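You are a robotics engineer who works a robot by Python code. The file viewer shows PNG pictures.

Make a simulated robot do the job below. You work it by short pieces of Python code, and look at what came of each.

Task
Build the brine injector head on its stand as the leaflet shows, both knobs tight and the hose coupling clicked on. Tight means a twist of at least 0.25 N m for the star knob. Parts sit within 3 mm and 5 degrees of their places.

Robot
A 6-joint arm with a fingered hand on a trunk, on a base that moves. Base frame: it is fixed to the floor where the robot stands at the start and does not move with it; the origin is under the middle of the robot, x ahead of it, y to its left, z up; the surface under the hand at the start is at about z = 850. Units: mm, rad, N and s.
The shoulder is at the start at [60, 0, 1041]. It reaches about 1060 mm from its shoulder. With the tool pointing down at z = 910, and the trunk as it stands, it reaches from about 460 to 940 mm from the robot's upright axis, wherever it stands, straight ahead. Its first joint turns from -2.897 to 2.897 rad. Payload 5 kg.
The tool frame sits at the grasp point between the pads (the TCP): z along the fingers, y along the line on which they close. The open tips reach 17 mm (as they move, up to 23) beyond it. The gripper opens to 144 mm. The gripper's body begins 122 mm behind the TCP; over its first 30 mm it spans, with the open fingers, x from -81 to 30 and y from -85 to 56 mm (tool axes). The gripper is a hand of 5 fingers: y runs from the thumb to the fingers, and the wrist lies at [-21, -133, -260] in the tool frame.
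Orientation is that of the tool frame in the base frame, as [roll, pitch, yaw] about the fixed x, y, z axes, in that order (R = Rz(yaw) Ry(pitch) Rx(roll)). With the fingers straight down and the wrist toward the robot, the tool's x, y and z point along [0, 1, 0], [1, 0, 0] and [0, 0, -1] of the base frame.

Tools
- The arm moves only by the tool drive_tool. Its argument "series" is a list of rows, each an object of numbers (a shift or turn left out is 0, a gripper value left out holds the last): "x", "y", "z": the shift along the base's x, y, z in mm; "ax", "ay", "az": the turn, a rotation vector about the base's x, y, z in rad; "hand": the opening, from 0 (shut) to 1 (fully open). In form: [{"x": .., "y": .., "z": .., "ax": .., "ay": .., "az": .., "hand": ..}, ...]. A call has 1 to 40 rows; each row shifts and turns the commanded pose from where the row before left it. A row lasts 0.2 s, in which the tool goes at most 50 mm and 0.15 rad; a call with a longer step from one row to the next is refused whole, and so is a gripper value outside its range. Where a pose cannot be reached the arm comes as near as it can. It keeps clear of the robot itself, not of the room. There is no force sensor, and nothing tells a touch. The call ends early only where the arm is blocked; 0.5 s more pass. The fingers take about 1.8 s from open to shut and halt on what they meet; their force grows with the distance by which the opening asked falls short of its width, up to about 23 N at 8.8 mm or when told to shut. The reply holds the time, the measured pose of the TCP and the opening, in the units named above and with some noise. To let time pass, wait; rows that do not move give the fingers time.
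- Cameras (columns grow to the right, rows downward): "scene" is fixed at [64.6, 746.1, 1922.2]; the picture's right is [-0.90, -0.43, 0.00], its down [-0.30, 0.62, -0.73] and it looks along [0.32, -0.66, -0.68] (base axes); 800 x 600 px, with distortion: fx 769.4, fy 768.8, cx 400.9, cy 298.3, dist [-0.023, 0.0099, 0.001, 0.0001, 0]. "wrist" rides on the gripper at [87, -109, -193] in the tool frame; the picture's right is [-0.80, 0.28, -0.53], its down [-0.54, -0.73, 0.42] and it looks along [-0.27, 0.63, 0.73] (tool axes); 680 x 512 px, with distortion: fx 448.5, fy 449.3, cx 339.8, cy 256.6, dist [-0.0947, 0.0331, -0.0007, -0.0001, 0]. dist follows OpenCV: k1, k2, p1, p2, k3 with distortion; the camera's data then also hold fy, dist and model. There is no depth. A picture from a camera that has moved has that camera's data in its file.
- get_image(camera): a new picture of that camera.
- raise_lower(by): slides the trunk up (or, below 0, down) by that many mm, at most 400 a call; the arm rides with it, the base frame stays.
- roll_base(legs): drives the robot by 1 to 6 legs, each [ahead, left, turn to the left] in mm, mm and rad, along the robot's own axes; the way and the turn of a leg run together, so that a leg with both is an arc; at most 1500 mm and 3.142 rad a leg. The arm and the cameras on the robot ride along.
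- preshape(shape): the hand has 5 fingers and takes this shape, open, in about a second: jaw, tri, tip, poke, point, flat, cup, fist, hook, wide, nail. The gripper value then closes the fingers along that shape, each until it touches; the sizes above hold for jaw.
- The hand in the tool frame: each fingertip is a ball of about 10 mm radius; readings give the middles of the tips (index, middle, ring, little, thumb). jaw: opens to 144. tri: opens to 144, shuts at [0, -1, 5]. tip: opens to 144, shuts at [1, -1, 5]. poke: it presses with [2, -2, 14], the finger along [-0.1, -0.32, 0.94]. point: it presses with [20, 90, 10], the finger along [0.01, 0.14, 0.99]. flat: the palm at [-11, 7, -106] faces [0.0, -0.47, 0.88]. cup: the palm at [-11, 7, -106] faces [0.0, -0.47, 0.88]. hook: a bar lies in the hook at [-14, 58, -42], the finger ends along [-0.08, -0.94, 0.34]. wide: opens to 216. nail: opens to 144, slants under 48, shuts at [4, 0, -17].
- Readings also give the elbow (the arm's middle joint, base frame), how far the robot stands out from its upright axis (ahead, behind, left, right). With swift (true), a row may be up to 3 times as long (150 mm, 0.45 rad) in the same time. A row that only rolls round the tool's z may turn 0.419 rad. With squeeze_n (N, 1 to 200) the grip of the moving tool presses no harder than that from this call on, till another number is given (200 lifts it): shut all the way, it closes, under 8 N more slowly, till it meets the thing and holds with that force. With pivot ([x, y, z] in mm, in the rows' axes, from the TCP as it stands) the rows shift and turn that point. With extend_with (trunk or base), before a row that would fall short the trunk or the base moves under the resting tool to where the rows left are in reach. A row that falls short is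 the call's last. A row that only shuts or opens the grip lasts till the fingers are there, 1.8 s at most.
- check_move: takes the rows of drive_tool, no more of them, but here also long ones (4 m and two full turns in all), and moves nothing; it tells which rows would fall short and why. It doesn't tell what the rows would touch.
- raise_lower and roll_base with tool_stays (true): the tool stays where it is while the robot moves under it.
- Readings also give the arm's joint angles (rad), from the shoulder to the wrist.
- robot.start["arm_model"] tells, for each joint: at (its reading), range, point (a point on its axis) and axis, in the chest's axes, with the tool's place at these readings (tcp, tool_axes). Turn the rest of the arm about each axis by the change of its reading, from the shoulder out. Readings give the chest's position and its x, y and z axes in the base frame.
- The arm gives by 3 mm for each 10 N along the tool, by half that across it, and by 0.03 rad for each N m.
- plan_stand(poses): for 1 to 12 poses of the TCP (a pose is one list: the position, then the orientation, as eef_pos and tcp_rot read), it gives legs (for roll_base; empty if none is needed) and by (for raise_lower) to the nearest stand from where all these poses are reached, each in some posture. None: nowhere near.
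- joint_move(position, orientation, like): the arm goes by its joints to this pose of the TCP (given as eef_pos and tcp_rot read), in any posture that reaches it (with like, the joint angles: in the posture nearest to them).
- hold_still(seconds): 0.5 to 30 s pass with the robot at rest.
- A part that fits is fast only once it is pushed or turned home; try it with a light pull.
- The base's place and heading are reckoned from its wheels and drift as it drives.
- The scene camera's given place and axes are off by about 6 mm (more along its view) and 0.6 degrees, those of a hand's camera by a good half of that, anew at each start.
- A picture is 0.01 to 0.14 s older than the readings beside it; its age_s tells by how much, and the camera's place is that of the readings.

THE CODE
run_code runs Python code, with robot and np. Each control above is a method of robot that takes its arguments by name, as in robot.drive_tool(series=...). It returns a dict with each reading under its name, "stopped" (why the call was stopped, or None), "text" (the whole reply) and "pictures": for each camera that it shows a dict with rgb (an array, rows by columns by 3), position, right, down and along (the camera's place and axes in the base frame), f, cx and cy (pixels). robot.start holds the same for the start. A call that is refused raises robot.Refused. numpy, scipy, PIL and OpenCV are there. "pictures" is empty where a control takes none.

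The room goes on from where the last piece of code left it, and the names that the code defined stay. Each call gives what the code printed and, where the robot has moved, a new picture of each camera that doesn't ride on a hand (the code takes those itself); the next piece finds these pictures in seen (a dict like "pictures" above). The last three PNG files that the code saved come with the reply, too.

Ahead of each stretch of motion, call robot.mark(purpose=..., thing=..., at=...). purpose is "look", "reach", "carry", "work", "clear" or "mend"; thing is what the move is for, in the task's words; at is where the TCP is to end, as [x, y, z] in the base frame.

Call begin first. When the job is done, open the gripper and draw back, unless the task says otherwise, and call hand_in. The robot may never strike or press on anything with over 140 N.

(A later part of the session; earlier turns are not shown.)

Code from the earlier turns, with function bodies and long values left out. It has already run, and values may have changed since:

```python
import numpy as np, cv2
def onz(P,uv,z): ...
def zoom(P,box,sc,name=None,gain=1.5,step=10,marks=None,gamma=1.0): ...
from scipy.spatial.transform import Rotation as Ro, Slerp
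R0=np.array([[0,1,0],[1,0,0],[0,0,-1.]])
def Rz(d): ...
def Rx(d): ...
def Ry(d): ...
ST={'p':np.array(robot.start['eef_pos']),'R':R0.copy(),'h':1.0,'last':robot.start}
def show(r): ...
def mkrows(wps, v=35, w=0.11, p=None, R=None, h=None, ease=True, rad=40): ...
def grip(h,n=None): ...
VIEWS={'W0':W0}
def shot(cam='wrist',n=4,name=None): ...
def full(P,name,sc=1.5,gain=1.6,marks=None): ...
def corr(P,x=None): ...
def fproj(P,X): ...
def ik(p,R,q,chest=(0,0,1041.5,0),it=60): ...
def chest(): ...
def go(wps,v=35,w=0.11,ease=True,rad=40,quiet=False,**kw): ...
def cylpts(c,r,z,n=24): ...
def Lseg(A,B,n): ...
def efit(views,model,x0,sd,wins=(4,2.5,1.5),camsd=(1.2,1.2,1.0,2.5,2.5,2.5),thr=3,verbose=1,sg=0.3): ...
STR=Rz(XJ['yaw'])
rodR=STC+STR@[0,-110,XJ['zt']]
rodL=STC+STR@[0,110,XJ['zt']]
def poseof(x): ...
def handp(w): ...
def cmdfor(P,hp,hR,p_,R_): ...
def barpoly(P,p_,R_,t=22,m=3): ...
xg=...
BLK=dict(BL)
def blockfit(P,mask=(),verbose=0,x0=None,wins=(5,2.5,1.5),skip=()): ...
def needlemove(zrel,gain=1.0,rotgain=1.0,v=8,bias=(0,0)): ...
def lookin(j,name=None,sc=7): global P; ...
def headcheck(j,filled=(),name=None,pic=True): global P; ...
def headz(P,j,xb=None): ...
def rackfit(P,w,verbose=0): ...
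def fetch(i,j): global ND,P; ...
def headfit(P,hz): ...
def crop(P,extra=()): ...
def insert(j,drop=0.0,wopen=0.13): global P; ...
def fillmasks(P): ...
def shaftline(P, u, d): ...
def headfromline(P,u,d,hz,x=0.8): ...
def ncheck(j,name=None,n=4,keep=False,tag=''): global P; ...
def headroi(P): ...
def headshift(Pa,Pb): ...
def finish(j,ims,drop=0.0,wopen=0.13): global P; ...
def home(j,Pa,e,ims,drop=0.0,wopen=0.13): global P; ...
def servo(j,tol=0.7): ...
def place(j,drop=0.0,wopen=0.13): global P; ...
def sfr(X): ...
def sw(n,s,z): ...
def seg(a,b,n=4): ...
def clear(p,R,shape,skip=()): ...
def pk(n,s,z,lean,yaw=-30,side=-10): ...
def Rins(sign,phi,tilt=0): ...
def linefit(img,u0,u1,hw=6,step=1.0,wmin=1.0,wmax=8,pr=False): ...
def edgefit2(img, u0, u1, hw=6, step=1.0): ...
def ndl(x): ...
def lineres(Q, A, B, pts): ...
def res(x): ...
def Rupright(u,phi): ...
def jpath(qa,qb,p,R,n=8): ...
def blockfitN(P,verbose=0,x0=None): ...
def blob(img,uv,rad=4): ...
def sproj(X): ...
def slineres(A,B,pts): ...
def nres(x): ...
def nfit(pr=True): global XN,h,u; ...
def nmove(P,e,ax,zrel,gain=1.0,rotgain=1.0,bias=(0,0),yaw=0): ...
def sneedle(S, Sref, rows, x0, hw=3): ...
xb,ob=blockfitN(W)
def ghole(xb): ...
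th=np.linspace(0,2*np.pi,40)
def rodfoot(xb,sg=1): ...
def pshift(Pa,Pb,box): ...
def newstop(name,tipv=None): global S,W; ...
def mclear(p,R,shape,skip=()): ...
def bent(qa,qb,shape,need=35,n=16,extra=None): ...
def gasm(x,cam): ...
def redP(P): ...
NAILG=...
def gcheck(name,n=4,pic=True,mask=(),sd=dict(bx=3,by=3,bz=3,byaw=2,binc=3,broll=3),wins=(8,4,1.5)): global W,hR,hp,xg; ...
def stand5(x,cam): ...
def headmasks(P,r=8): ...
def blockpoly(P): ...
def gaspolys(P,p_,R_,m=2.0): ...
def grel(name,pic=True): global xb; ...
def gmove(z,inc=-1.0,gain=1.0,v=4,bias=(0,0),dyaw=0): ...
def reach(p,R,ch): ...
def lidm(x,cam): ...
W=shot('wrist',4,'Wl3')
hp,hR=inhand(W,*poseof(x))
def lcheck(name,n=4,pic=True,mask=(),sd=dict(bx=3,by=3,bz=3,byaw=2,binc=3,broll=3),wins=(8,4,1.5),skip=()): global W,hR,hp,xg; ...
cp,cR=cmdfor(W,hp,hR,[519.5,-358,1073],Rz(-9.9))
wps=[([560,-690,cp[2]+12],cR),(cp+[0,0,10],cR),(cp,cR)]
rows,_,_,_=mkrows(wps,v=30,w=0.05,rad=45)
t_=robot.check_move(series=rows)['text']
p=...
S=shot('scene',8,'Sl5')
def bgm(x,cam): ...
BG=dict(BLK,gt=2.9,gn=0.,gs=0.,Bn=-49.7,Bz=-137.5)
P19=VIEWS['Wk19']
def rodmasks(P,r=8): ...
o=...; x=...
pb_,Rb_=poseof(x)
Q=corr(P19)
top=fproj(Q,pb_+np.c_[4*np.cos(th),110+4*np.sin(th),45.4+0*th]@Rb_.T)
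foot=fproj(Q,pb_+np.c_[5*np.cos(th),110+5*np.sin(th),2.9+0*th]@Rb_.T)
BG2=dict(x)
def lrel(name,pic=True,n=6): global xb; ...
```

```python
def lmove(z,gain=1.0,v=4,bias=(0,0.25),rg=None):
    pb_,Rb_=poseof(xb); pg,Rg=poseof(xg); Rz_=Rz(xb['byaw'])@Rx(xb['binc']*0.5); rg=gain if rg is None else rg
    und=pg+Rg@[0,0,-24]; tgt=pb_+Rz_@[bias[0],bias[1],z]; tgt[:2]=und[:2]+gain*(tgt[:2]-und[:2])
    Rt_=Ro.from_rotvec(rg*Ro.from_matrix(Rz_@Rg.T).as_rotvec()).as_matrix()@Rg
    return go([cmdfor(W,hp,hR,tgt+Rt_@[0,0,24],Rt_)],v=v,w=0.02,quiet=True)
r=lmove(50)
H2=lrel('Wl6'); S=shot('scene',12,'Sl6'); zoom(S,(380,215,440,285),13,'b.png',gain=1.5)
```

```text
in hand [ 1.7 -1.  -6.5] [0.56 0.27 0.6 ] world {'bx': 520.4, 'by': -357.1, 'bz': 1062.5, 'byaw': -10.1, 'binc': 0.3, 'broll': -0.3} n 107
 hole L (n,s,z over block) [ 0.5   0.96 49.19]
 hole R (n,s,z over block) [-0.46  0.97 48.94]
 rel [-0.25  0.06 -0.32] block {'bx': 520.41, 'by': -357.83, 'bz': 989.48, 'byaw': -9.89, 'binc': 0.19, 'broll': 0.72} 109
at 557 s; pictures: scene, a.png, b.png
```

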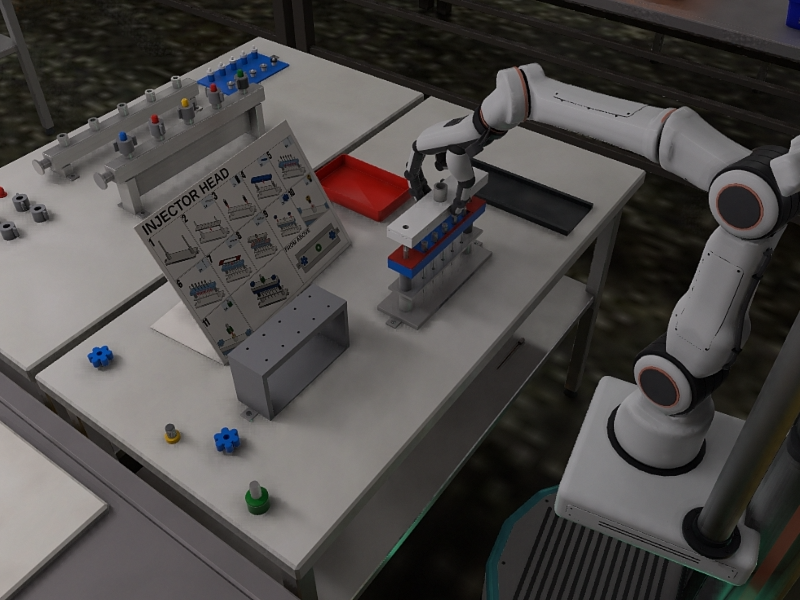

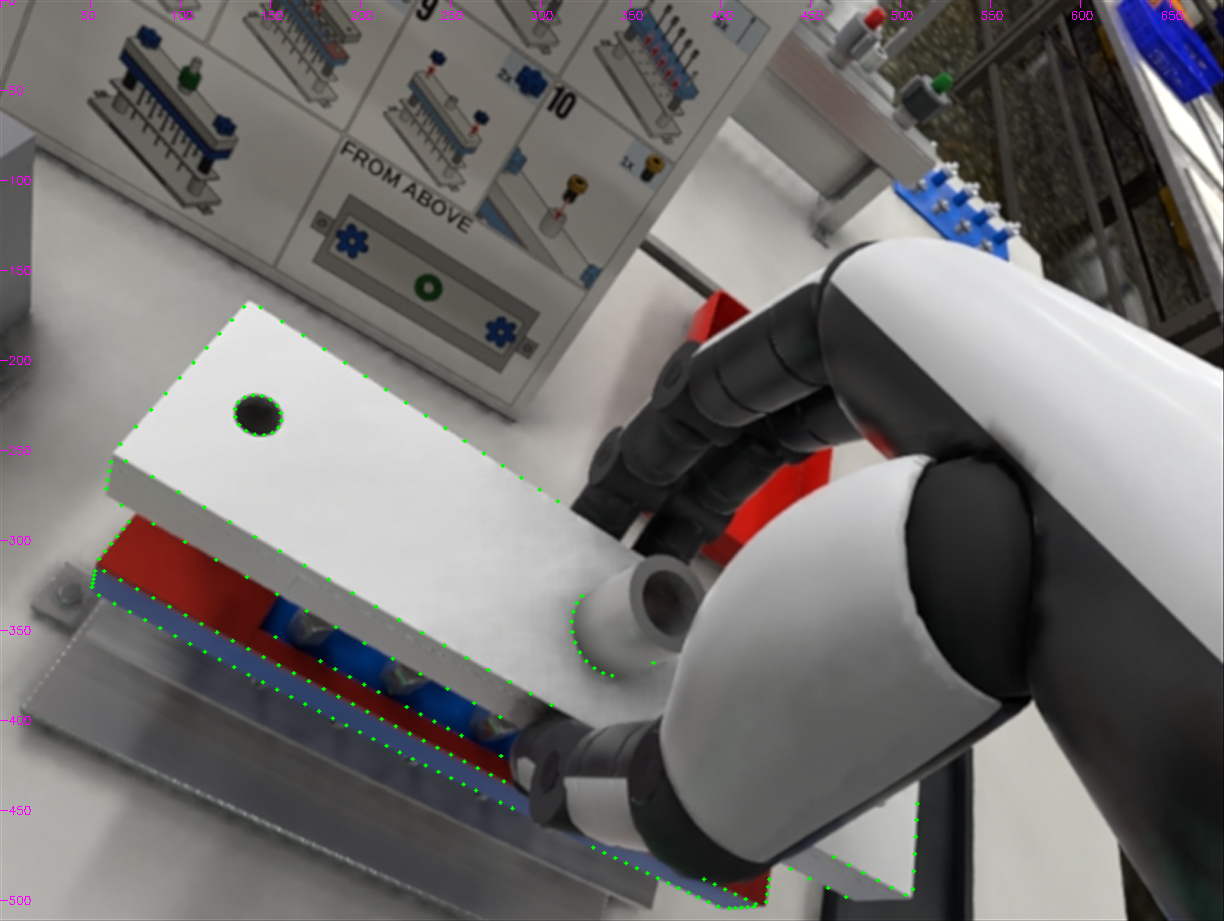

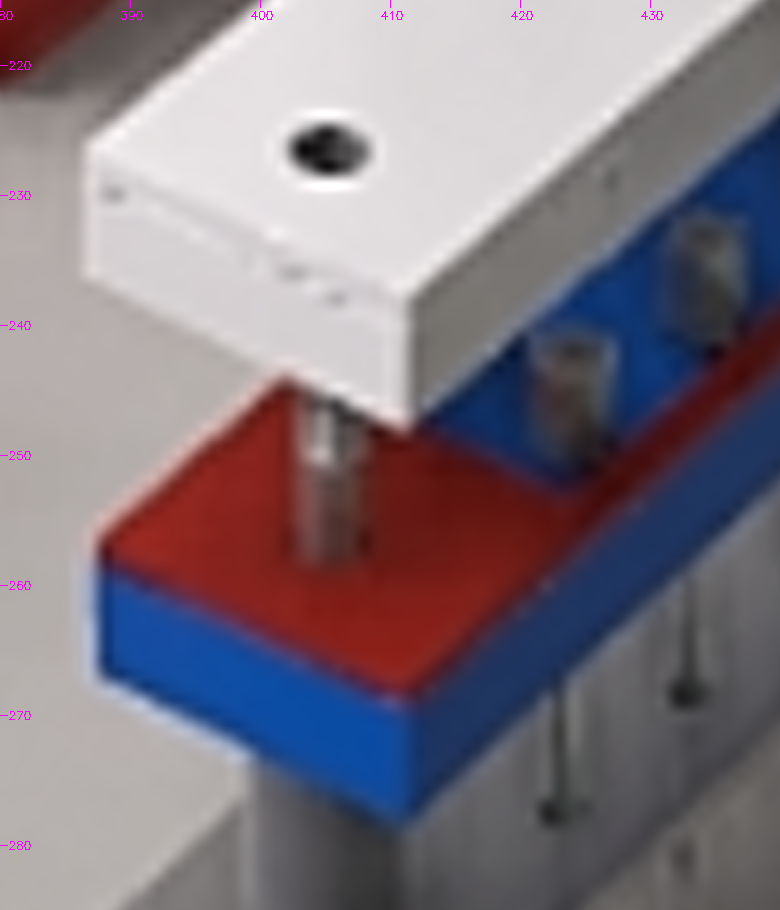

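```python
r=lmove(47,gain=0.7,v=2)
H2=lrel('Wl7',pic=False)
if np.abs(H2[:,:2]-[0,0.25]).max()<0.9:
    r=lmove(40,gain=0.5,v=3)
    H2=lrel('Wl8'); show(r)
```

```text
in hand [ 1.9 -1.  -6.5] [0.24 0.3  0.58] world {'bx': 520.1, 'by': -357.3, 'bz': 1060.5, 'byaw': -10.2, 'binc': 0.1, 'broll': 0.1} n 102
 hole L (n,s,z over block) [ 0.28  0.97 47.23]
 hole R (n,s,z over block) [-0.62  0.97 47.69]
 rel [-0.23 -0.12  0.1 ] block {'bx': 520.12, 'by': -358.06, 'bz': 989.07, 'byaw': -9.95, 'binc': 0.22, 'broll': 0.8} 105
in hand [ 1.9 -1.  -6.5] [0.24 0.23 0.55] world {'bx': 520.5, 'by': -357.3, 'bz': 1051.0, 'byaw': -10.1, 'binc': 0.0, 'broll': 0.1} n 104
 hole L (n,s,z over block) [ 0.44  0.78 38.23]
 hole R (n,s,z over block) [-0.56  0.78 39.39]
 rel [-0.26 -0.3   0.09] block {'bx': 520.39, 'by': -357.81, 'bz': 988.2, 'byaw': -9.82, 'binc': 0.31, 'broll': 0.91} 100
t 559.4 pos [ 521.5 -358.8 1046.7] err [-1.91  0.72  3.9 ] rot err mrad [ 2.4  0.8 -2. ] w 47.9 stop None
  tips [[12.7, 34.3, 5.7], [-11.3, 33.9, 6.4], [-35.4, -5.3, -93.3], [-52.6, -6.7, -99.1], [0.0, -36.7, 3.8]] q [0.417, -0.154, 0.0, 1.909, -0.035, 0.876, -0.557]
at 559 s; pictures: scene, a.png
```

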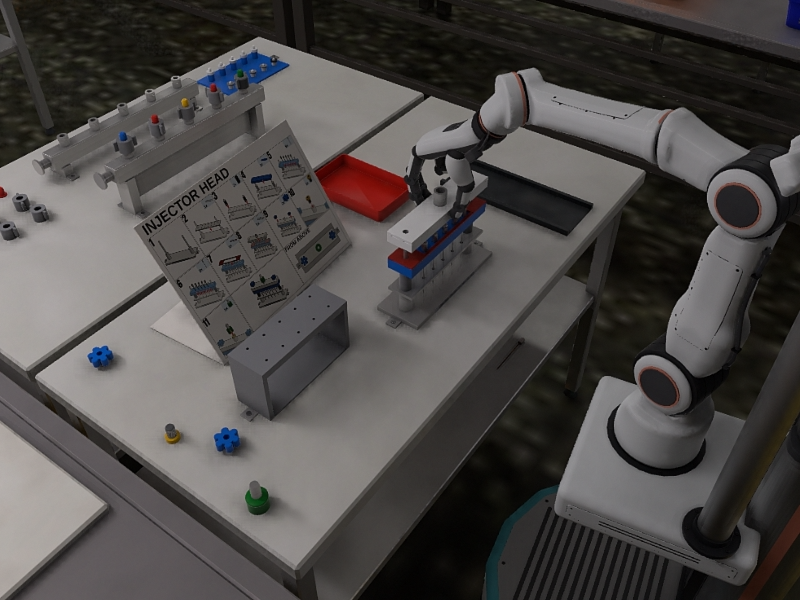

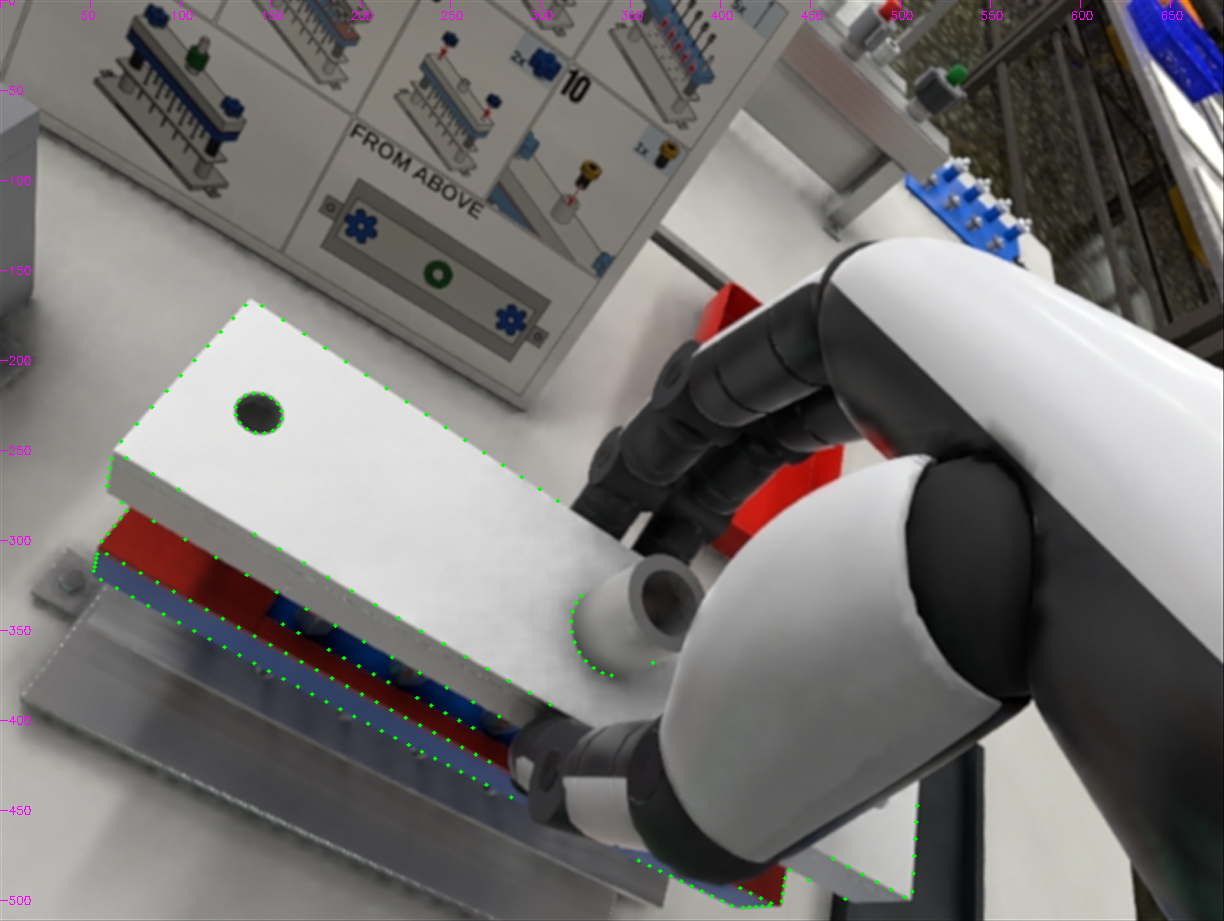

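```python
r=lmove(26,gain=0.9,v=4)
H2=lrel('Wl9'); show(r)
```

```text
in hand [ 1.8 -1.1 -6.5] [0.25 0.36 0.71] world {'bx': 520.2, 'by': -357.7, 'bz': 1039.6, 'byaw': -10.1, 'binc': 0.1, 'broll': 0.2} n 101
 hole L (n,s,z over block) [ 0.18  0.35 25.76]
 hole R (n,s,z over block) [-0.85  0.36 26.71]
 rel [-0.27 -0.25  0.24] block {'bx': 520.4, 'by': -357.87, 'bz': 989.4, 'byaw': -9.81, 'binc': 0.36, 'broll': 1.18} 90
t 560.7 pos [ 522.1 -360.  1034.2] err [-1.28 -0.1   4.22] rot err mrad [ 1.4  2.4 -6.1] w 47.9 stop None
  tips [[12.7, 34.3, 5.7], [-11.3, 33.9, 6.4], [-35.4, -5.3, -93.3], [-52.6, -6.7, -99.1], [0.0, -36.7, 3.8]] q [0.419, -0.15, 0.0, 1.937, -0.016, 0.84, -0.557]
at 561 s; pictures: scene, a.png
```

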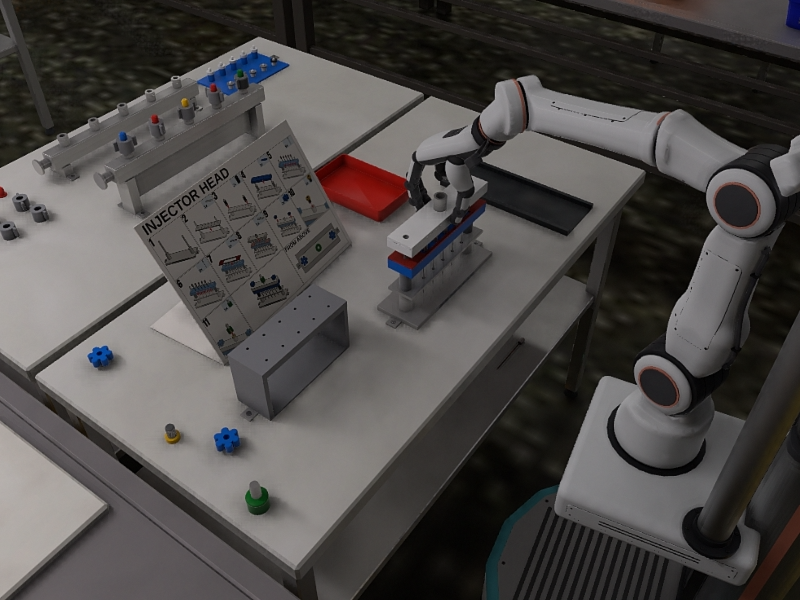

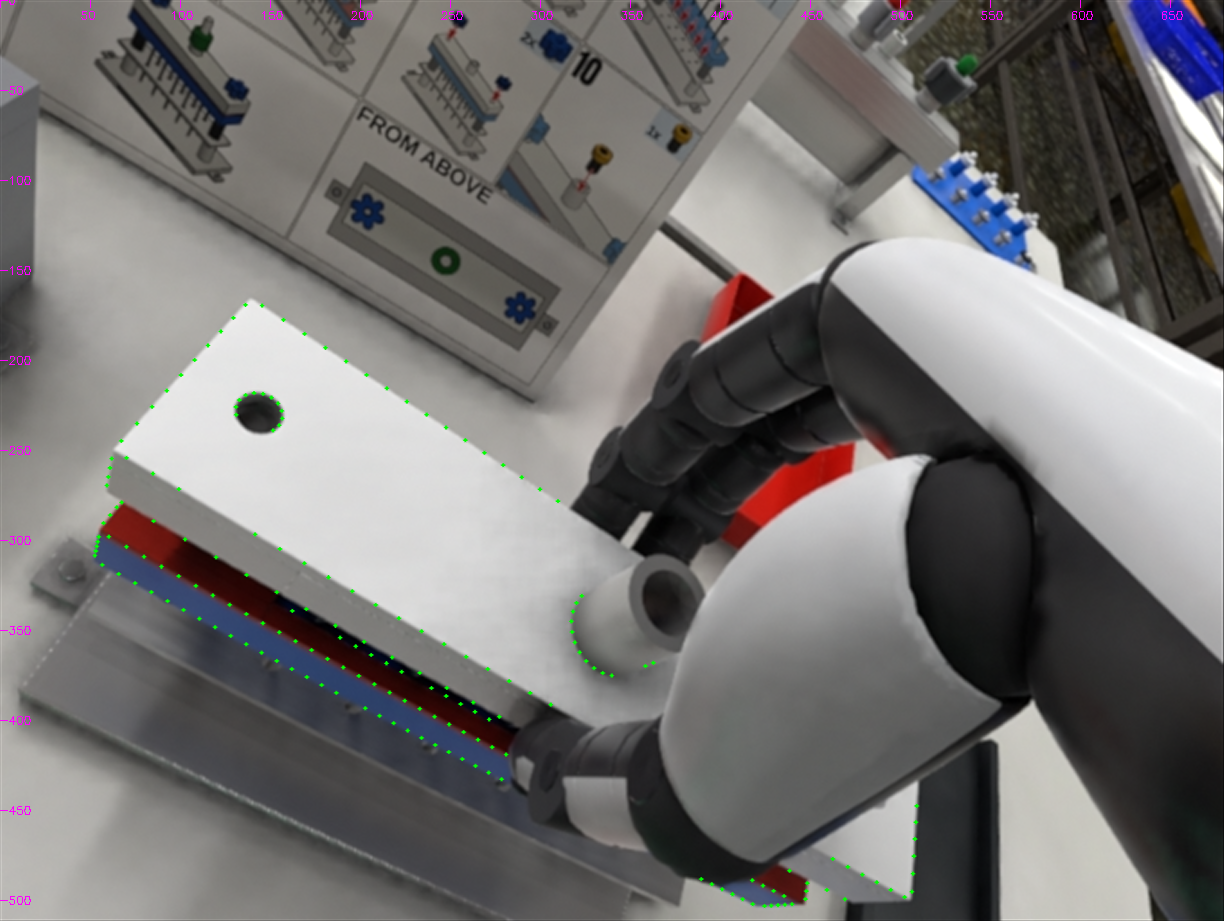

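```python
r=lmove(17,gain=0.4,v=3,rg=0)
H2=lrel('Wl10'); show(r)
```

```text
in hand [ 2.1 -1.1 -6.6] [ 0.17 -0.09  0.63] world {'bx': 519.7, 'by': -357.6, 'bz': 1031.3, 'byaw': -10.1, 'binc': -0.3, 'broll': 0.1} n 94
 hole L (n,s,z over block) [-0.04 -0.3  15.86]
 hole R (n,s,z over block) [-0.99 -0.29 18.01]
 rel [-0.25 -0.56  0.07] block {'bx': 520.18, 'by': -357.43, 'bz': 990.33, 'byaw': -9.89, 'binc': 0.25, 'broll': 1.12} 71
t 561.9 pos [ 521.1 -359.8 1024.8] err [-2.42  0.13  4.05] rot err mrad [ 0.4  2.6 -4.1] w 47.9 stop None
  tips [[12.7, 34.3, 5.7], [-11.3, 33.9, 6.4], [-35.4, -5.3, -93.3], [-52.6, -6.7, -99.1], [0.8, -36.8, 4.5]] q [0.421, -0.147, 0.0, 1.957, -0.002, 0.815, -0.56]
at 562 s; pictures: scene, a.png
```

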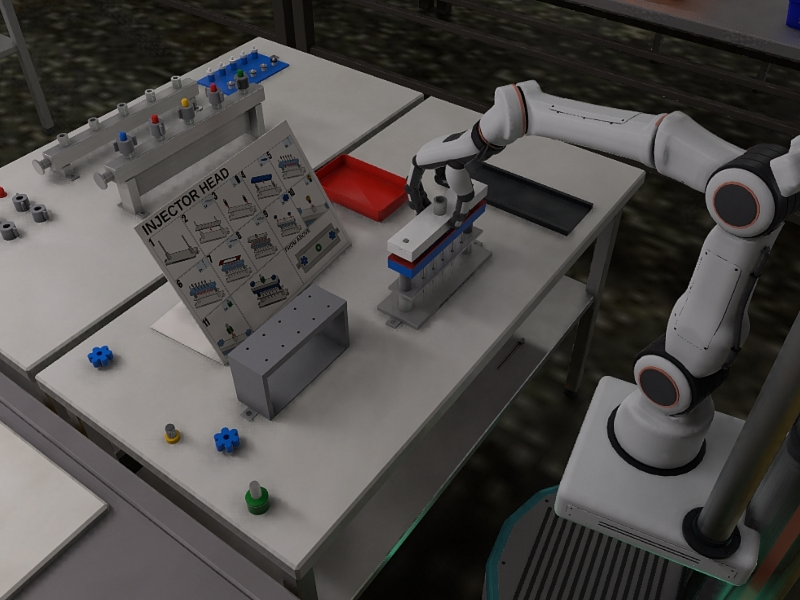

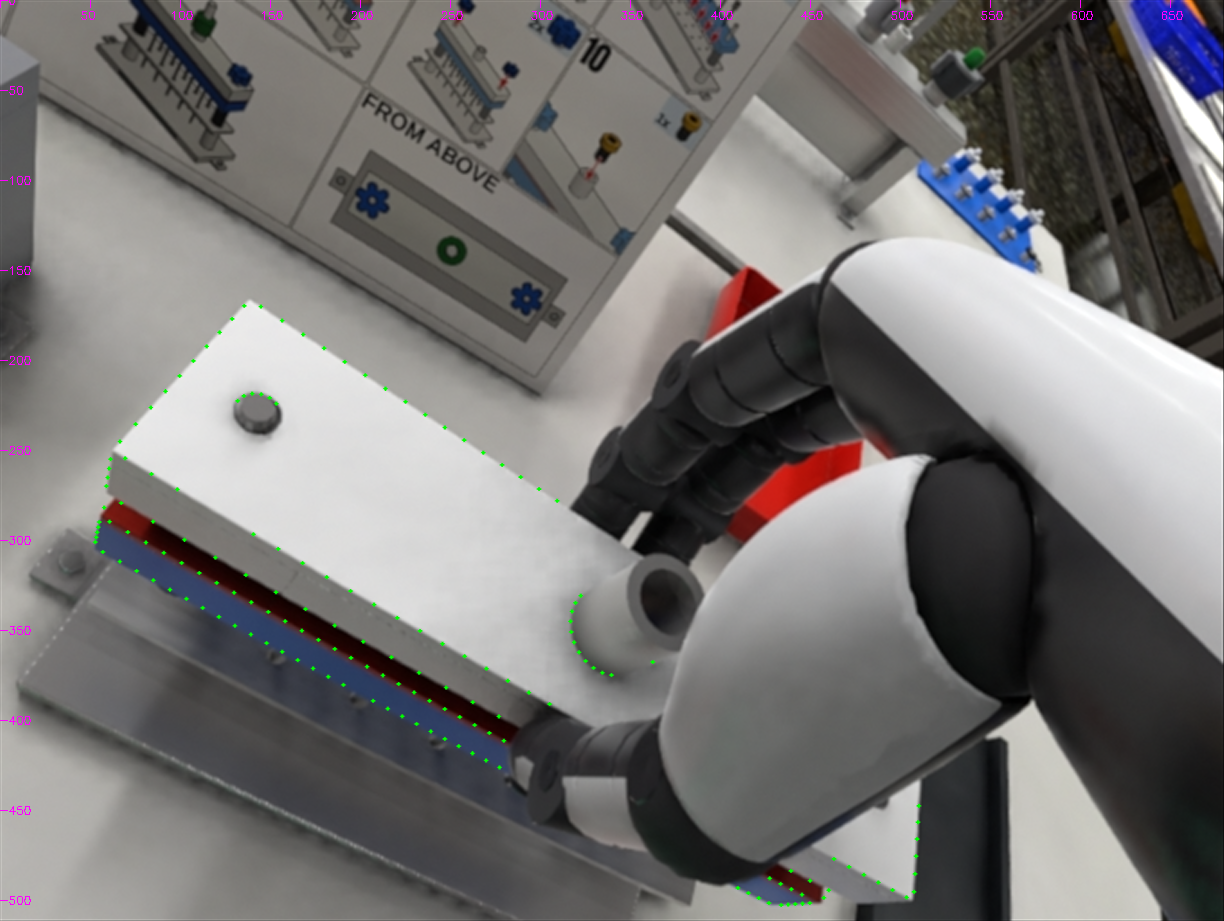

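```python
r=go([(ST['p']+STR@[0.3,0.3,-4.0],None)],v=2,ease=False)
H2=lrel('Wl11')
```

```text
t 562.8 pos [ 520.5 -360.6 1019.7] err [-3.36 -0.92  2.95] rot err mrad [ 1.4  2.4 -4.1] w 47.9 stop None
  tips [[12.7, 34.3, 5.7], [-11.3, 33.9, 6.4], [-35.4, -5.3, -93.3], [-52.6, -6.7, -99.1], [1.0, -37.4, 4.0]] q [0.419, -0.145, 0.0, 1.963, 0.003, 0.803, -0.559]
in hand [ 2.  -1.1 -6.5] [0.18 0.2  0.65] world {'bx': 519.3, 'by': -358.9, 'bz': 1026.5, 'byaw': -10.2, 'binc': -0.1, 'broll': 0.1} n 89
 hole L (n,s,z over block) [ 0.4   0.03 10.65]
 hole R (n,s,z over block) [-0.91  0.04 12.3 ]
 rel [-0.34 -0.43  0.13] block {'bx': 519.54, 'by': -358.94, 'bz': 991.06, 'byaw': -9.85, 'binc': 0.36, 'broll': 1.18} 70
at 563 s; pictures: scene, a.png
```

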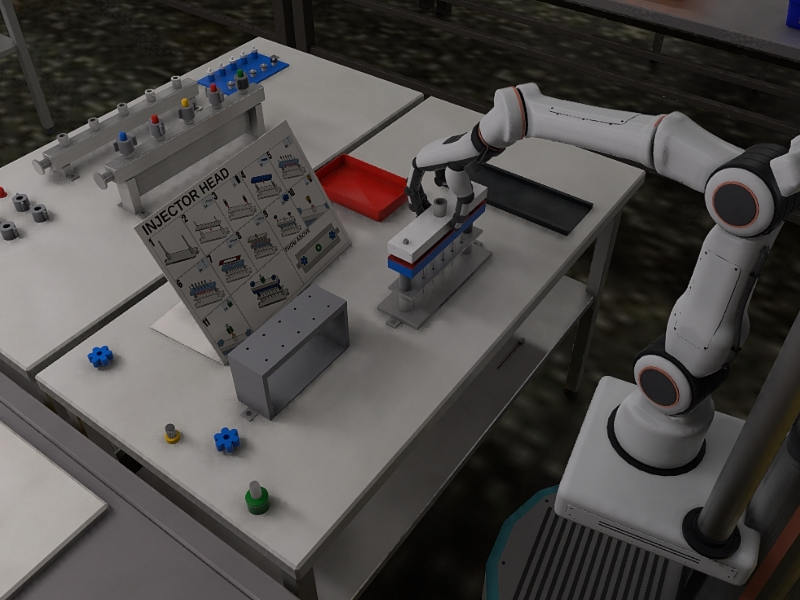

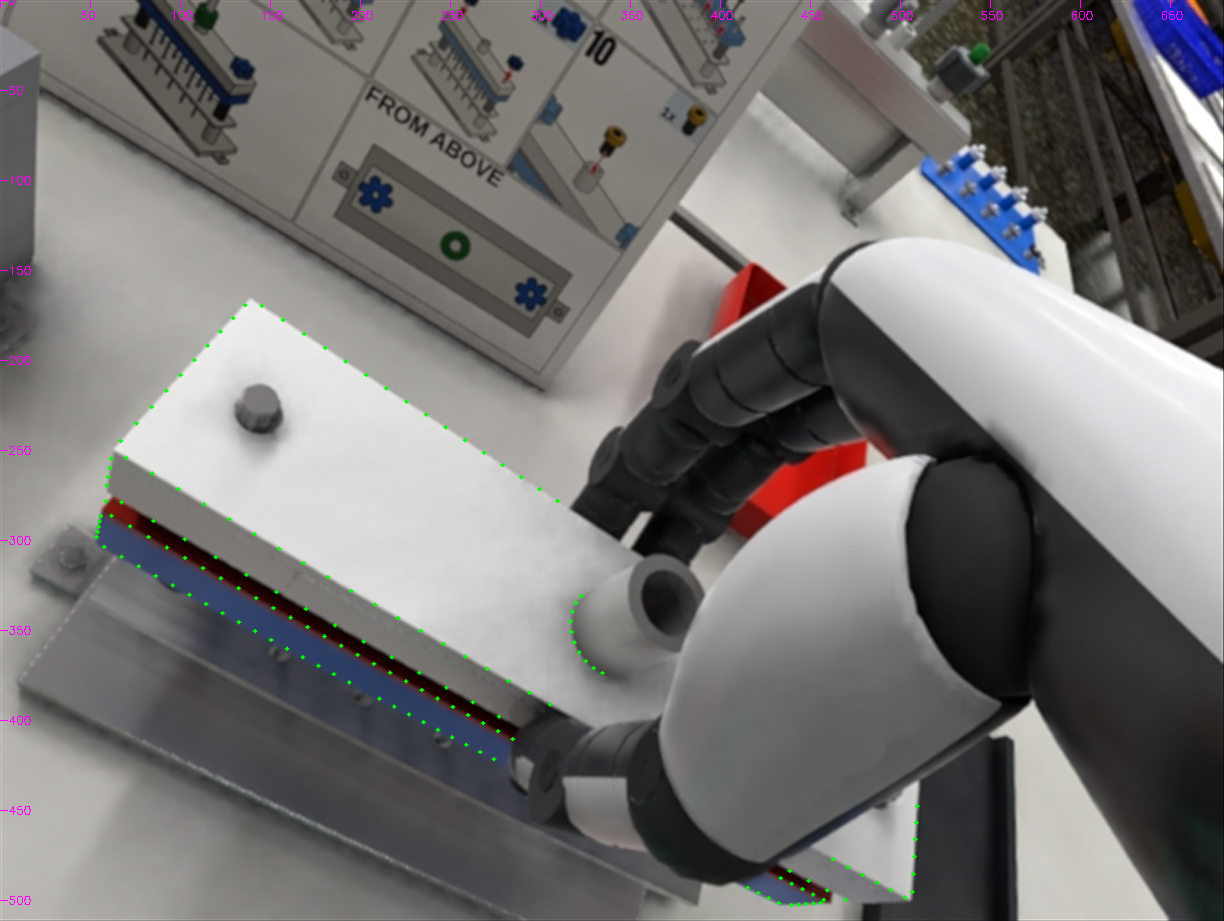

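```python
r=go([(ST['p']+[0,0,-11.5],None)],v=4)
o=lcheck('Wl12',mask=rodmasks(W)); S=shot('scene',12,'Sl12'); zoom(S,(370,160,510,290),7,'b.png',gain=1.5)
```

```text
t 564.1 pos [ 522.  -359.2 1010.2] err [-1.86  0.48  4.95] rot err mrad [ 1.4  2.4 -6.1] w 47.9 stop None
  tips [[12.7, 34.3, 5.7], [-11.3, 33.9, 6.4], [-35.4, -5.3, -93.3], [-52.6, -6.7, -99.1], [1.0, -37.4, 4.0]] q [0.417, -0.14, 0.0, 1.984, 0.017, 0.773, -0.555]
in hand [ 2.1 -1.  -6.5] [ 0.18 -0.11  0.57] world {'bx': 519.4, 'by': -355.9, 'bz': 1016.6, 'byaw': -10.2, 'binc': -0.3, 'broll': 0.1} n 92
at 564 s; pictures: scene, a.png, b.png
```

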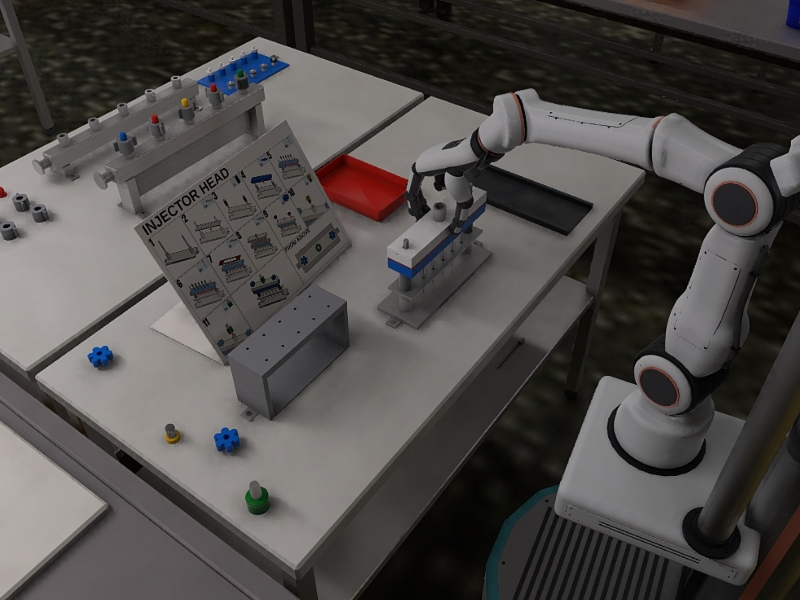

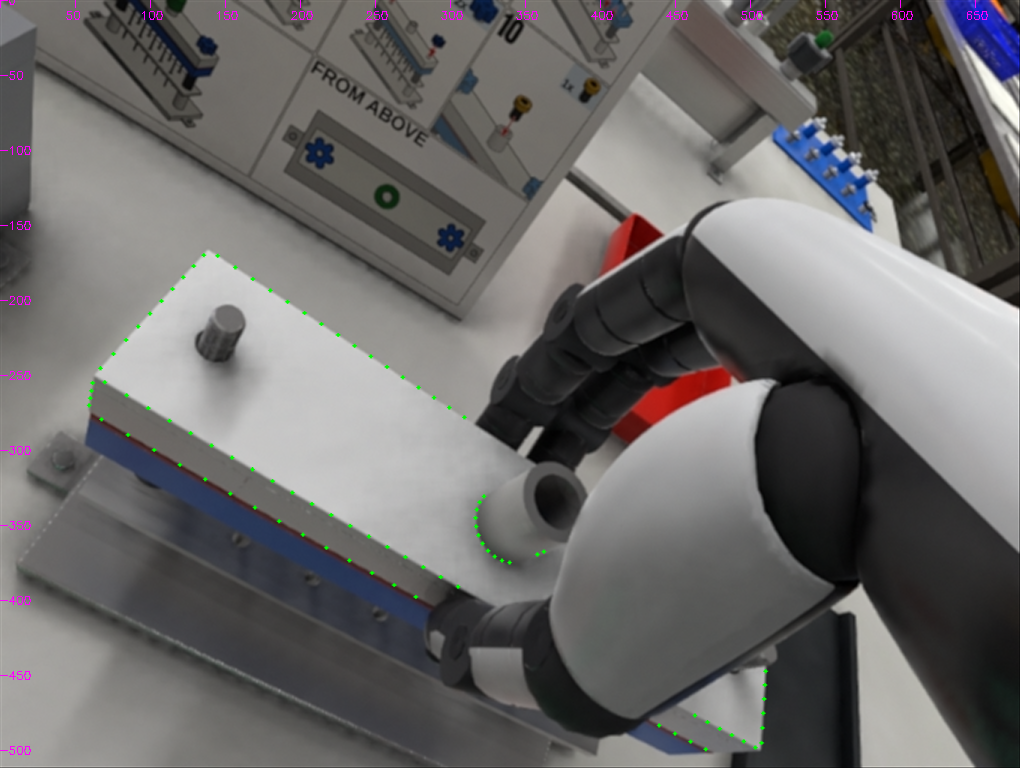

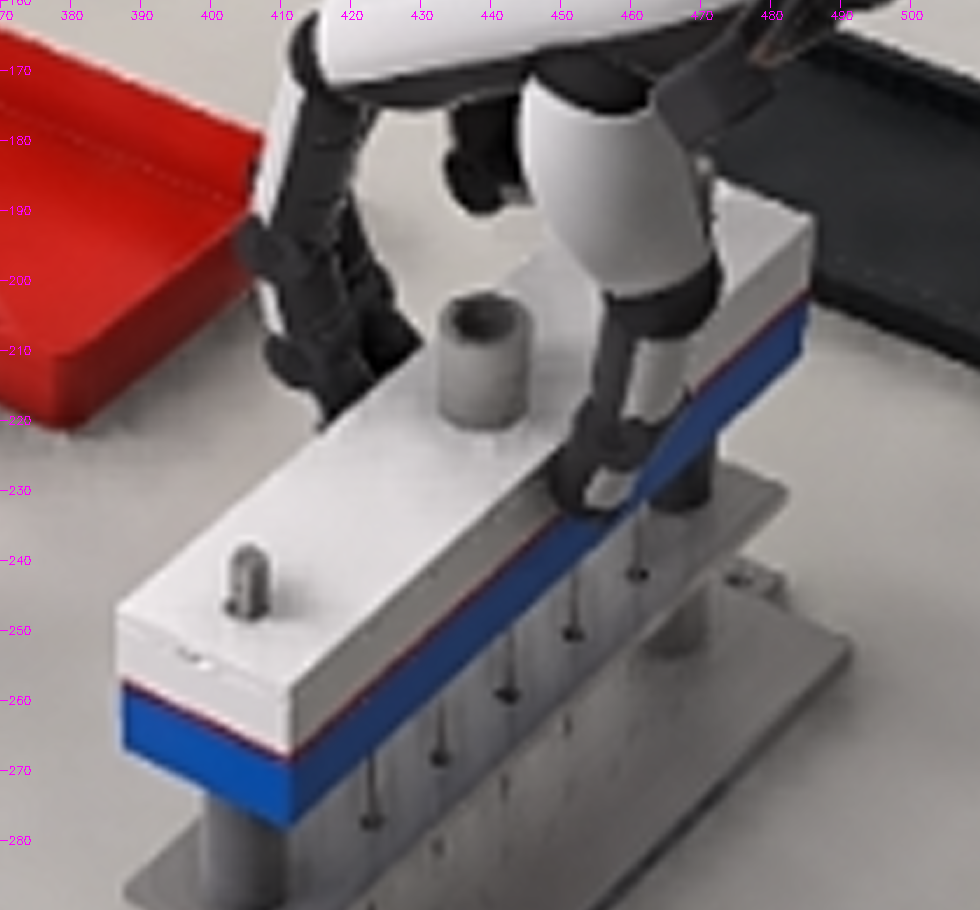

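```python
robot.mark(purpose='clear',thing='white lid',at=[float(v) for v in ST['p']+[0,0,130]])
r=grip(0.5,200)
p0=np.array(r['eef_pos']); r=robot.raise_lower(by=130); ST['p']=ST['p']+np.array(r['eef_pos'])-p0; show(r); print(r['text'][:50],chest())
W=shot('wrist',8,'Wm0'); S=shot('scene',16,'Sm0'); full(W,'a.png',1.5,1.4); zoom(S,(60,320,300,540),4,'b.png',gain=1.4,step=20)
Qs=corr(S)
for nm,uv,z in[('k1',(226.5,437.5),874),('k2',(100.5,354.5),874)]: print(nm,onz(Qs,uv,z))
for bx,by in[(45,80),(40,40),(50,110)]:
    ch=(bx-3.7,by+4,chest()[2],0.3); print('base',bx,by,'margin',round((391+0.182*by-bx)*0.984-319))
    for tl in(0,5): print('  k2 tilt',tl,reach([991,114,868],Rz(3)@Ry(-tl)@R0,ch),reach([991,114,930],Rz(3)@Ry(-tl)@R0,ch))
    for nm,c in(('L',rodL),('R',rodR)):
        az=np.degrees(np.arctan2(c[1]-by,c[0]-bx)); q=None; o=[]
        for sg in(1,-1):
            q,e=ik(np.r_[c[:2],1040],Rz(az)@R0,[-np.radians(az),0.2,0,1.6,0,0.8,0],ch,it=150); last=0
            for a in range(10,200,10):
                q,e=ik(np.r_[c[:2],1040],Rz(az+sg*a)@R0,q,ch,it=60)
                if e>1 or abs(q[6])>2.95: break
                last=a
            o.append(sg*last)
        print('  rod',nm,round(az),o)
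```

```text
t 565.8 pos [ 521.7 -358.8 1010.1] err [-2.16  0.88  4.85] rot err mrad [ 0.4  2.6 -6.1] w 72.1 stop None
  tips [[12.3, 45.7, 5.6], [-11.6, 45.6, 4.8], [-34.0, -10.4, -80.6], [-52.1, -12.0, -87.9], [0.1, -46.5, 4.5]] q [0.415, -0.141, 0.0, 1.986, 0.016, 0.771, -0.553]
t 567.9 pos [ 522.4 -359.7 1139.2] err [-2.16  0.88  4.85] rot err mrad [-0.8  1.8  0.9] w 72.1 stop None
  tips [[12.3, 45.7, 5.6], [-11.5, 47.5, 4.9], [-35.2, -10.0, -79.3], [-52.1, -12.0, -87.9], [0.1, -46.5, 4.5]] q [0.419, -0.14, 0.0, 1.986, 0.028, 0.77, -0.571]
t: 567.9
eef_pos: [522.4, -359.7, 1139.2]
tcp_rot: (-38.5, -198.7, 1117.0, np.float64(0.2864788975654116))
k1 [[664.86 169.65 874.  ]]
k2 [[984.49 116.   874.  ]]
base 45 80 margin 36
  k2 tilt 0 (array([ 0.  ,  1.27,  0.  ,  0.53, -0.16,  0.81, -0.29]), 0.0) (array([ 0.  ,  1.23,  0.  ,  0.46, -0.21,  0.94, -0.32]), 0.0)
  k2 tilt 5 (array([ 0.  ,  1.15,  0.  ,  0.79, -0.06,  0.55, -0.25]), 0.0) (array([ 0.  ,  1.08,  0.  ,  0.77, -0.1 ,  0.66, -0.26]), 0.3)
  rod L -34 [110, -190]
  rod R -50 [100, -120]
base 40 40 margin 34
  k2 tilt 0 (array([-0.05,  1.34,  0.  ,  0.41, -0.23,  0.87, -0.23]), 0.2) (array([-0.05,  1.32,  0.  ,  0.28, -0.28,  1.04, -0.28]), 0.3)
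  k2 tilt 5 (array([-0.05,  1.18,  0.  ,  0.73, -0.15,  0.58, -0.14]), 0.0) (array([-0.05,  1.11,  0.  ,  0.7 , -0.18,  0.69, -0.17]), 0.0)
  rod L -30 [110, -190]
  rod R -48 [100, -130]
base 50 110 margin 36
  k2 tilt 0 (array([ 0.04,  1.24,  0.  ,  0.6 , -0.11,  0.78, -0.34]), 0.2) (array([ 0.04,  1.18,  0.  ,  0.55, -0.16,  0.9 , -0.36]), 0.2)
  k2 tilt 5 (array([ 0.05,  1.13,  0.  ,  0.83,  0.  ,  0.53, -0.33]), 0.0) (array([ 0.05,  1.06,  0.  ,  0.81, -0.05,  0.64, -0.33]), 0.2)
  rod L -36 [110, -190]
  rod R -52 [90, -110]
at 568 s; pictures: scene, a.png, b.png
```

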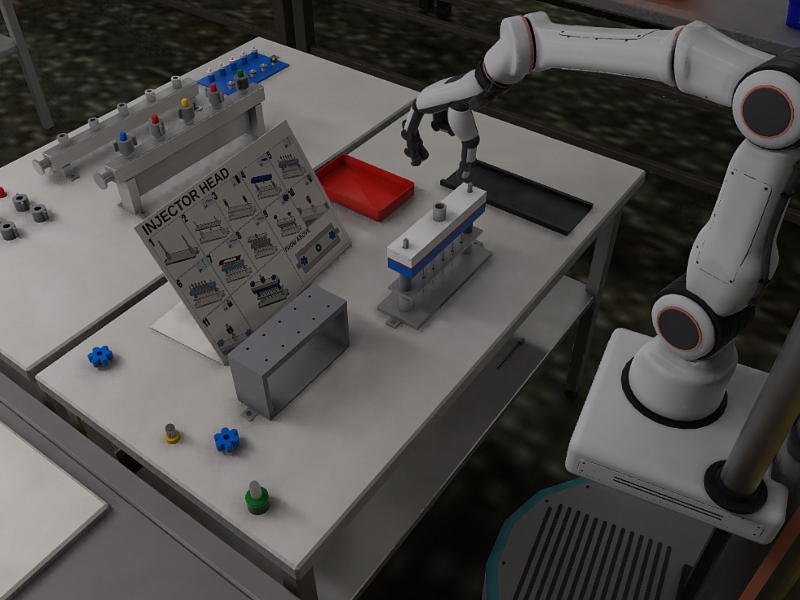

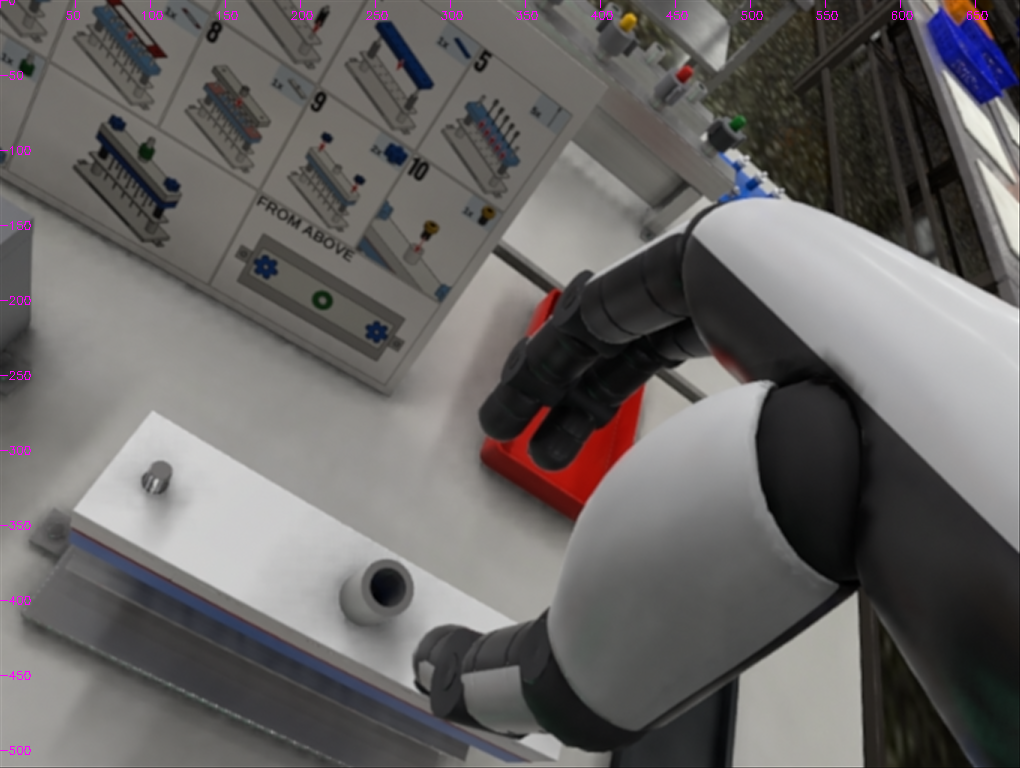

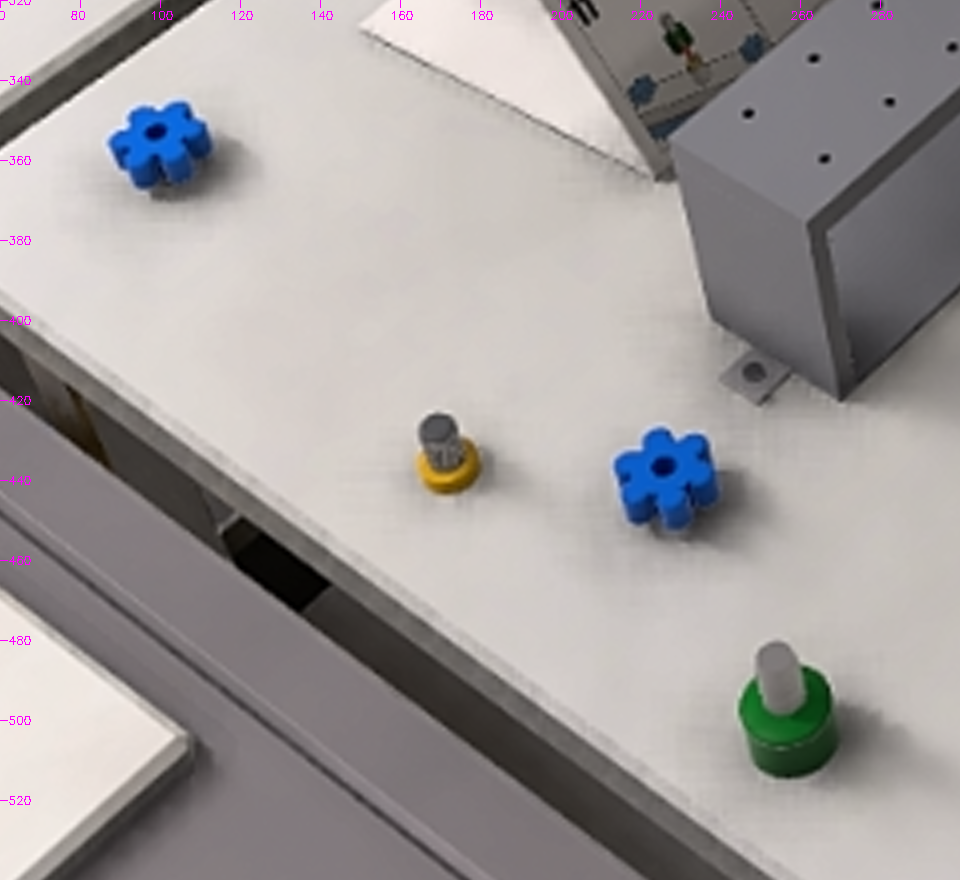

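```python
M=[]
for z in(0,300):
    M+=list(fproj(Qs,np.c_[45+319*np.cos(th),80+319*np.sin(th),z+0*th]))
M+=list(fproj(Qs,np.c_[-35+319*np.cos(th),-203+319*np.sin(th),300+0*th]))
M=np.array([m for m in M if 0<m[0]<800 and 0<m[1]<600])
full(S,'a.png',1.5,2.2,marks=M)
print(onz(Qs,(300,568),851),onz(Qs,(38,378),851),onz(Qs,(295,600),851))
print([(k,np.round(v['r'].get('robot x, y, heading'),0)) for k,v in list(VIEWS.items())[::8] if 'robot x, y, heading' in v.get('r',{})][:30])
```

```text
[[441.69 306.25 851.  ]] [[1067.87  198.17  851.  ]] [[422.64 351.62 851.  ]]
[('W0', array([-1., -3., -0.])), ('W6', array([-1., -3., -0.])), ('W14', array([ -89., -190.,    0.])), ('W22', array([ -89., -190.,    0.])), ('Wd2', array([ -89., -190.,    0.])), ('We3', array([-126.,  129.,    0.])), ('Se9', array([-126.,  129.,    0.])), ('Wf3', array([ -51., -201.,    0.])), ('Wg4', array([ -51., -201.,    0.])), ('Wh7', array([ -51., -201.,    0.])), ('Wn2', array([ -51., -201.,    0.])), ('Nc', array([ -51., -201.,    0.])), ('Wp2', array([ -51., -201.,    0.])), ('Wp7', array([ -51., -201.,    0.])), ('Wq2', array([-170., -204.,    0.])), ('Wq6', array([-170., -204.,    0.])), ('Sq10', array([-170., -204.,    0.])), ('Sk3', array([-170., -204.,    0.])), ('Wk8', array([-170., -204.,    0.])), ('Wk12', array([-170., -204.,    0.])), ('Wk19', array([-170., -204.,    0.])), ('Sl5', array([ -36., -199.,    0.])), ('Wl12', array([ -36., -199.,    0.]))]
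at 568 s; pictures: a.png
```

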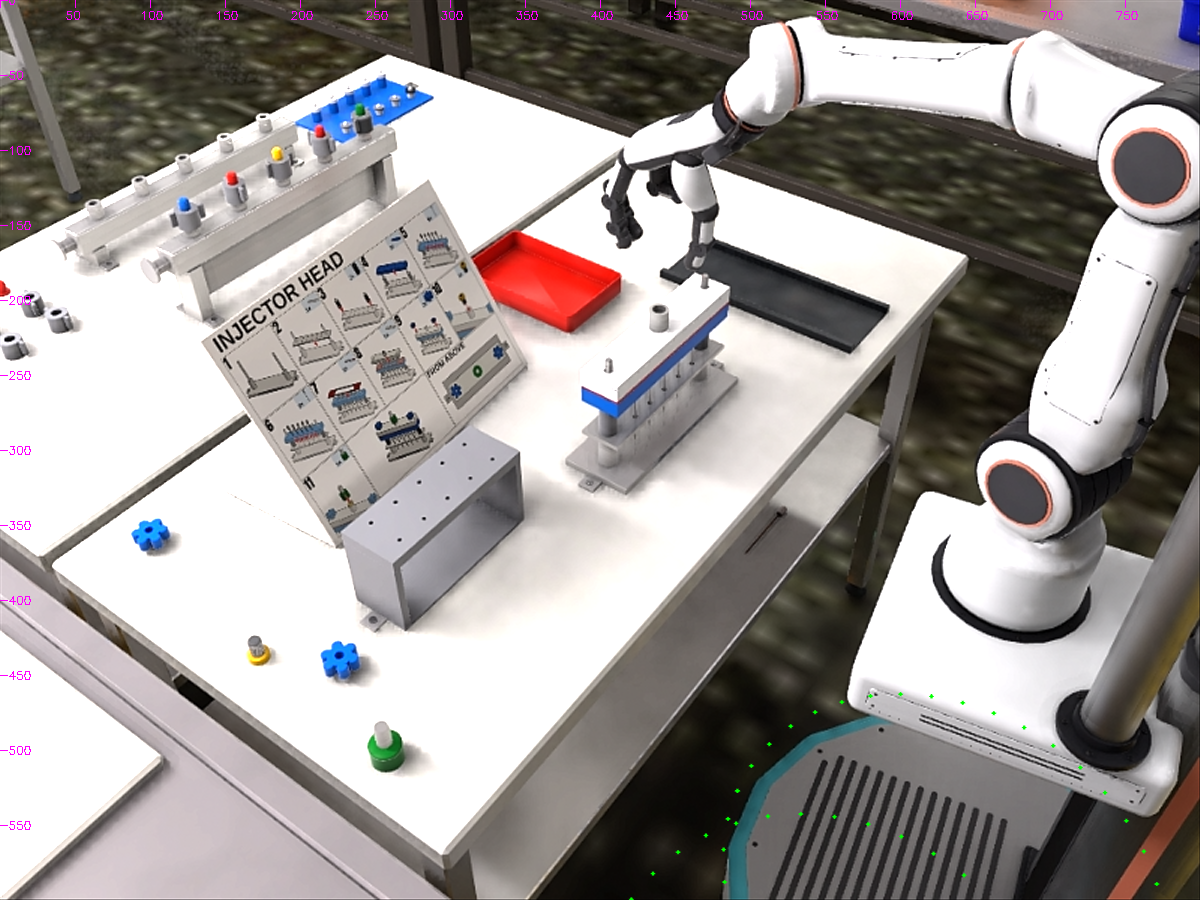

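```python
K1=np.array([665,169.5,874.])
robot.mark(purpose='reach',thing='star knob (near one)',at=[665.,169.5,872.])
x_,y_,hd=ST['last']['robot x, y, heading']
p0=np.array(ST['last']['eef_pos']); r=robot.roll_base(legs=[[float(42-x_),float(45-y_),0]]); ST['p']=ST['p']+np.array(r['eef_pos'])-p0; show(r); print(r['text'][:60],r['robot x, y, heading'],chest())
RK=Rz(5)@R0
wps=[([645,130,1060],RK,0.5),(K1+[0,0,65],RK,0.5)]
rows,_,_,_=mkrows(wps,v=40,w=0.1,rad=60); t_=robot.check_move(series=rows)['text']; print(len(rows),t_[:80])
p=ST['p'].copy(); R=ST['R'].copy()
for r_ in rows:
    p=p+[r_['x'],r_['y'],r_['z']]; R=Ro.from_rotvec([r_['ax'],r_['ay'],r_['az']]).as_matrix()@R; print(p.round(),clear(p,R,'tri'))
print(clear(K1,RK,'tri'))
```

```text
t 569.8 pos [ 597.8 -114.9 1139.9] err [-2.16  0.88  4.85] rot err mrad [-0.8  1.8  0.9] w 72.1 stop None
  tips [[12.3, 45.7, 5.6], [-12.0, 46.0, 5.2], [-35.2, -10.0, -79.3], [-52.1, -12.0, -87.9], [0.1, -46.5, 4.5]] q [0.419, -0.14, 0.0, 1.986, 0.024, 0.77, -0.569]
t: 569.8
eef_pos: [597.8, -114.9, 1139.9]
tcp_rot: [3.131, 0 [32.1, 49.1, 0.009] (36.8, 45.5, 1117.3, np.float64(0.5156620156177408))
11 every row is in reach
fingertips at the last pose, as now bent (base frame): [[7
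[ 603. -101. 1130.] {'rack': 145, 'rodLt': 167, 'block': 179, 'rodL': 202}
[ 610.  -63. 1119.] {'rack': 133, 'rodLt': 184, 'block': 200, 'rodL': 222}
[ 616.  -26. 1108.] {'rack': 122, 'rodLt': 204, 'block': 223, 'leaflet': 229}
[ 623.   12. 1096.] {'rack': 110, 'leaflet': 220, 'rodLt': 228, 'table': 229}
[ 630.   49. 1085.] {'rack': 99, 'leaflet': 209, 'table': 218, 'rodLt': 257}
[ 637.   86. 1073.] {'rack': 87, 'table': 206, 'leaflet': 229, 'rodLt': 287}
[ 644.  116. 1054.] {'rack': 69, 'table': 187, 'block': 310, 'rodLt': 311}
[ 650.  138. 1027.] {'rack': 52, 'table': 160, 'block': 322, 'rodLt': 328}
[656. 152. 991.] {'rack': 43, 'table': 124, 'block': 328, 'rodLt': 340}
[663. 165. 954.] {'rack': 32, 'table': 87, 'block': 336, 'rodLt': 344}
[665. 170. 939.] {'rack': 19, 'table': 72, 'block': 341, 'rodLt': 346}
{'rack': -1, 'table': 7, 'block': 327, 'base': 337}
at 570 s; pictures: scene
```

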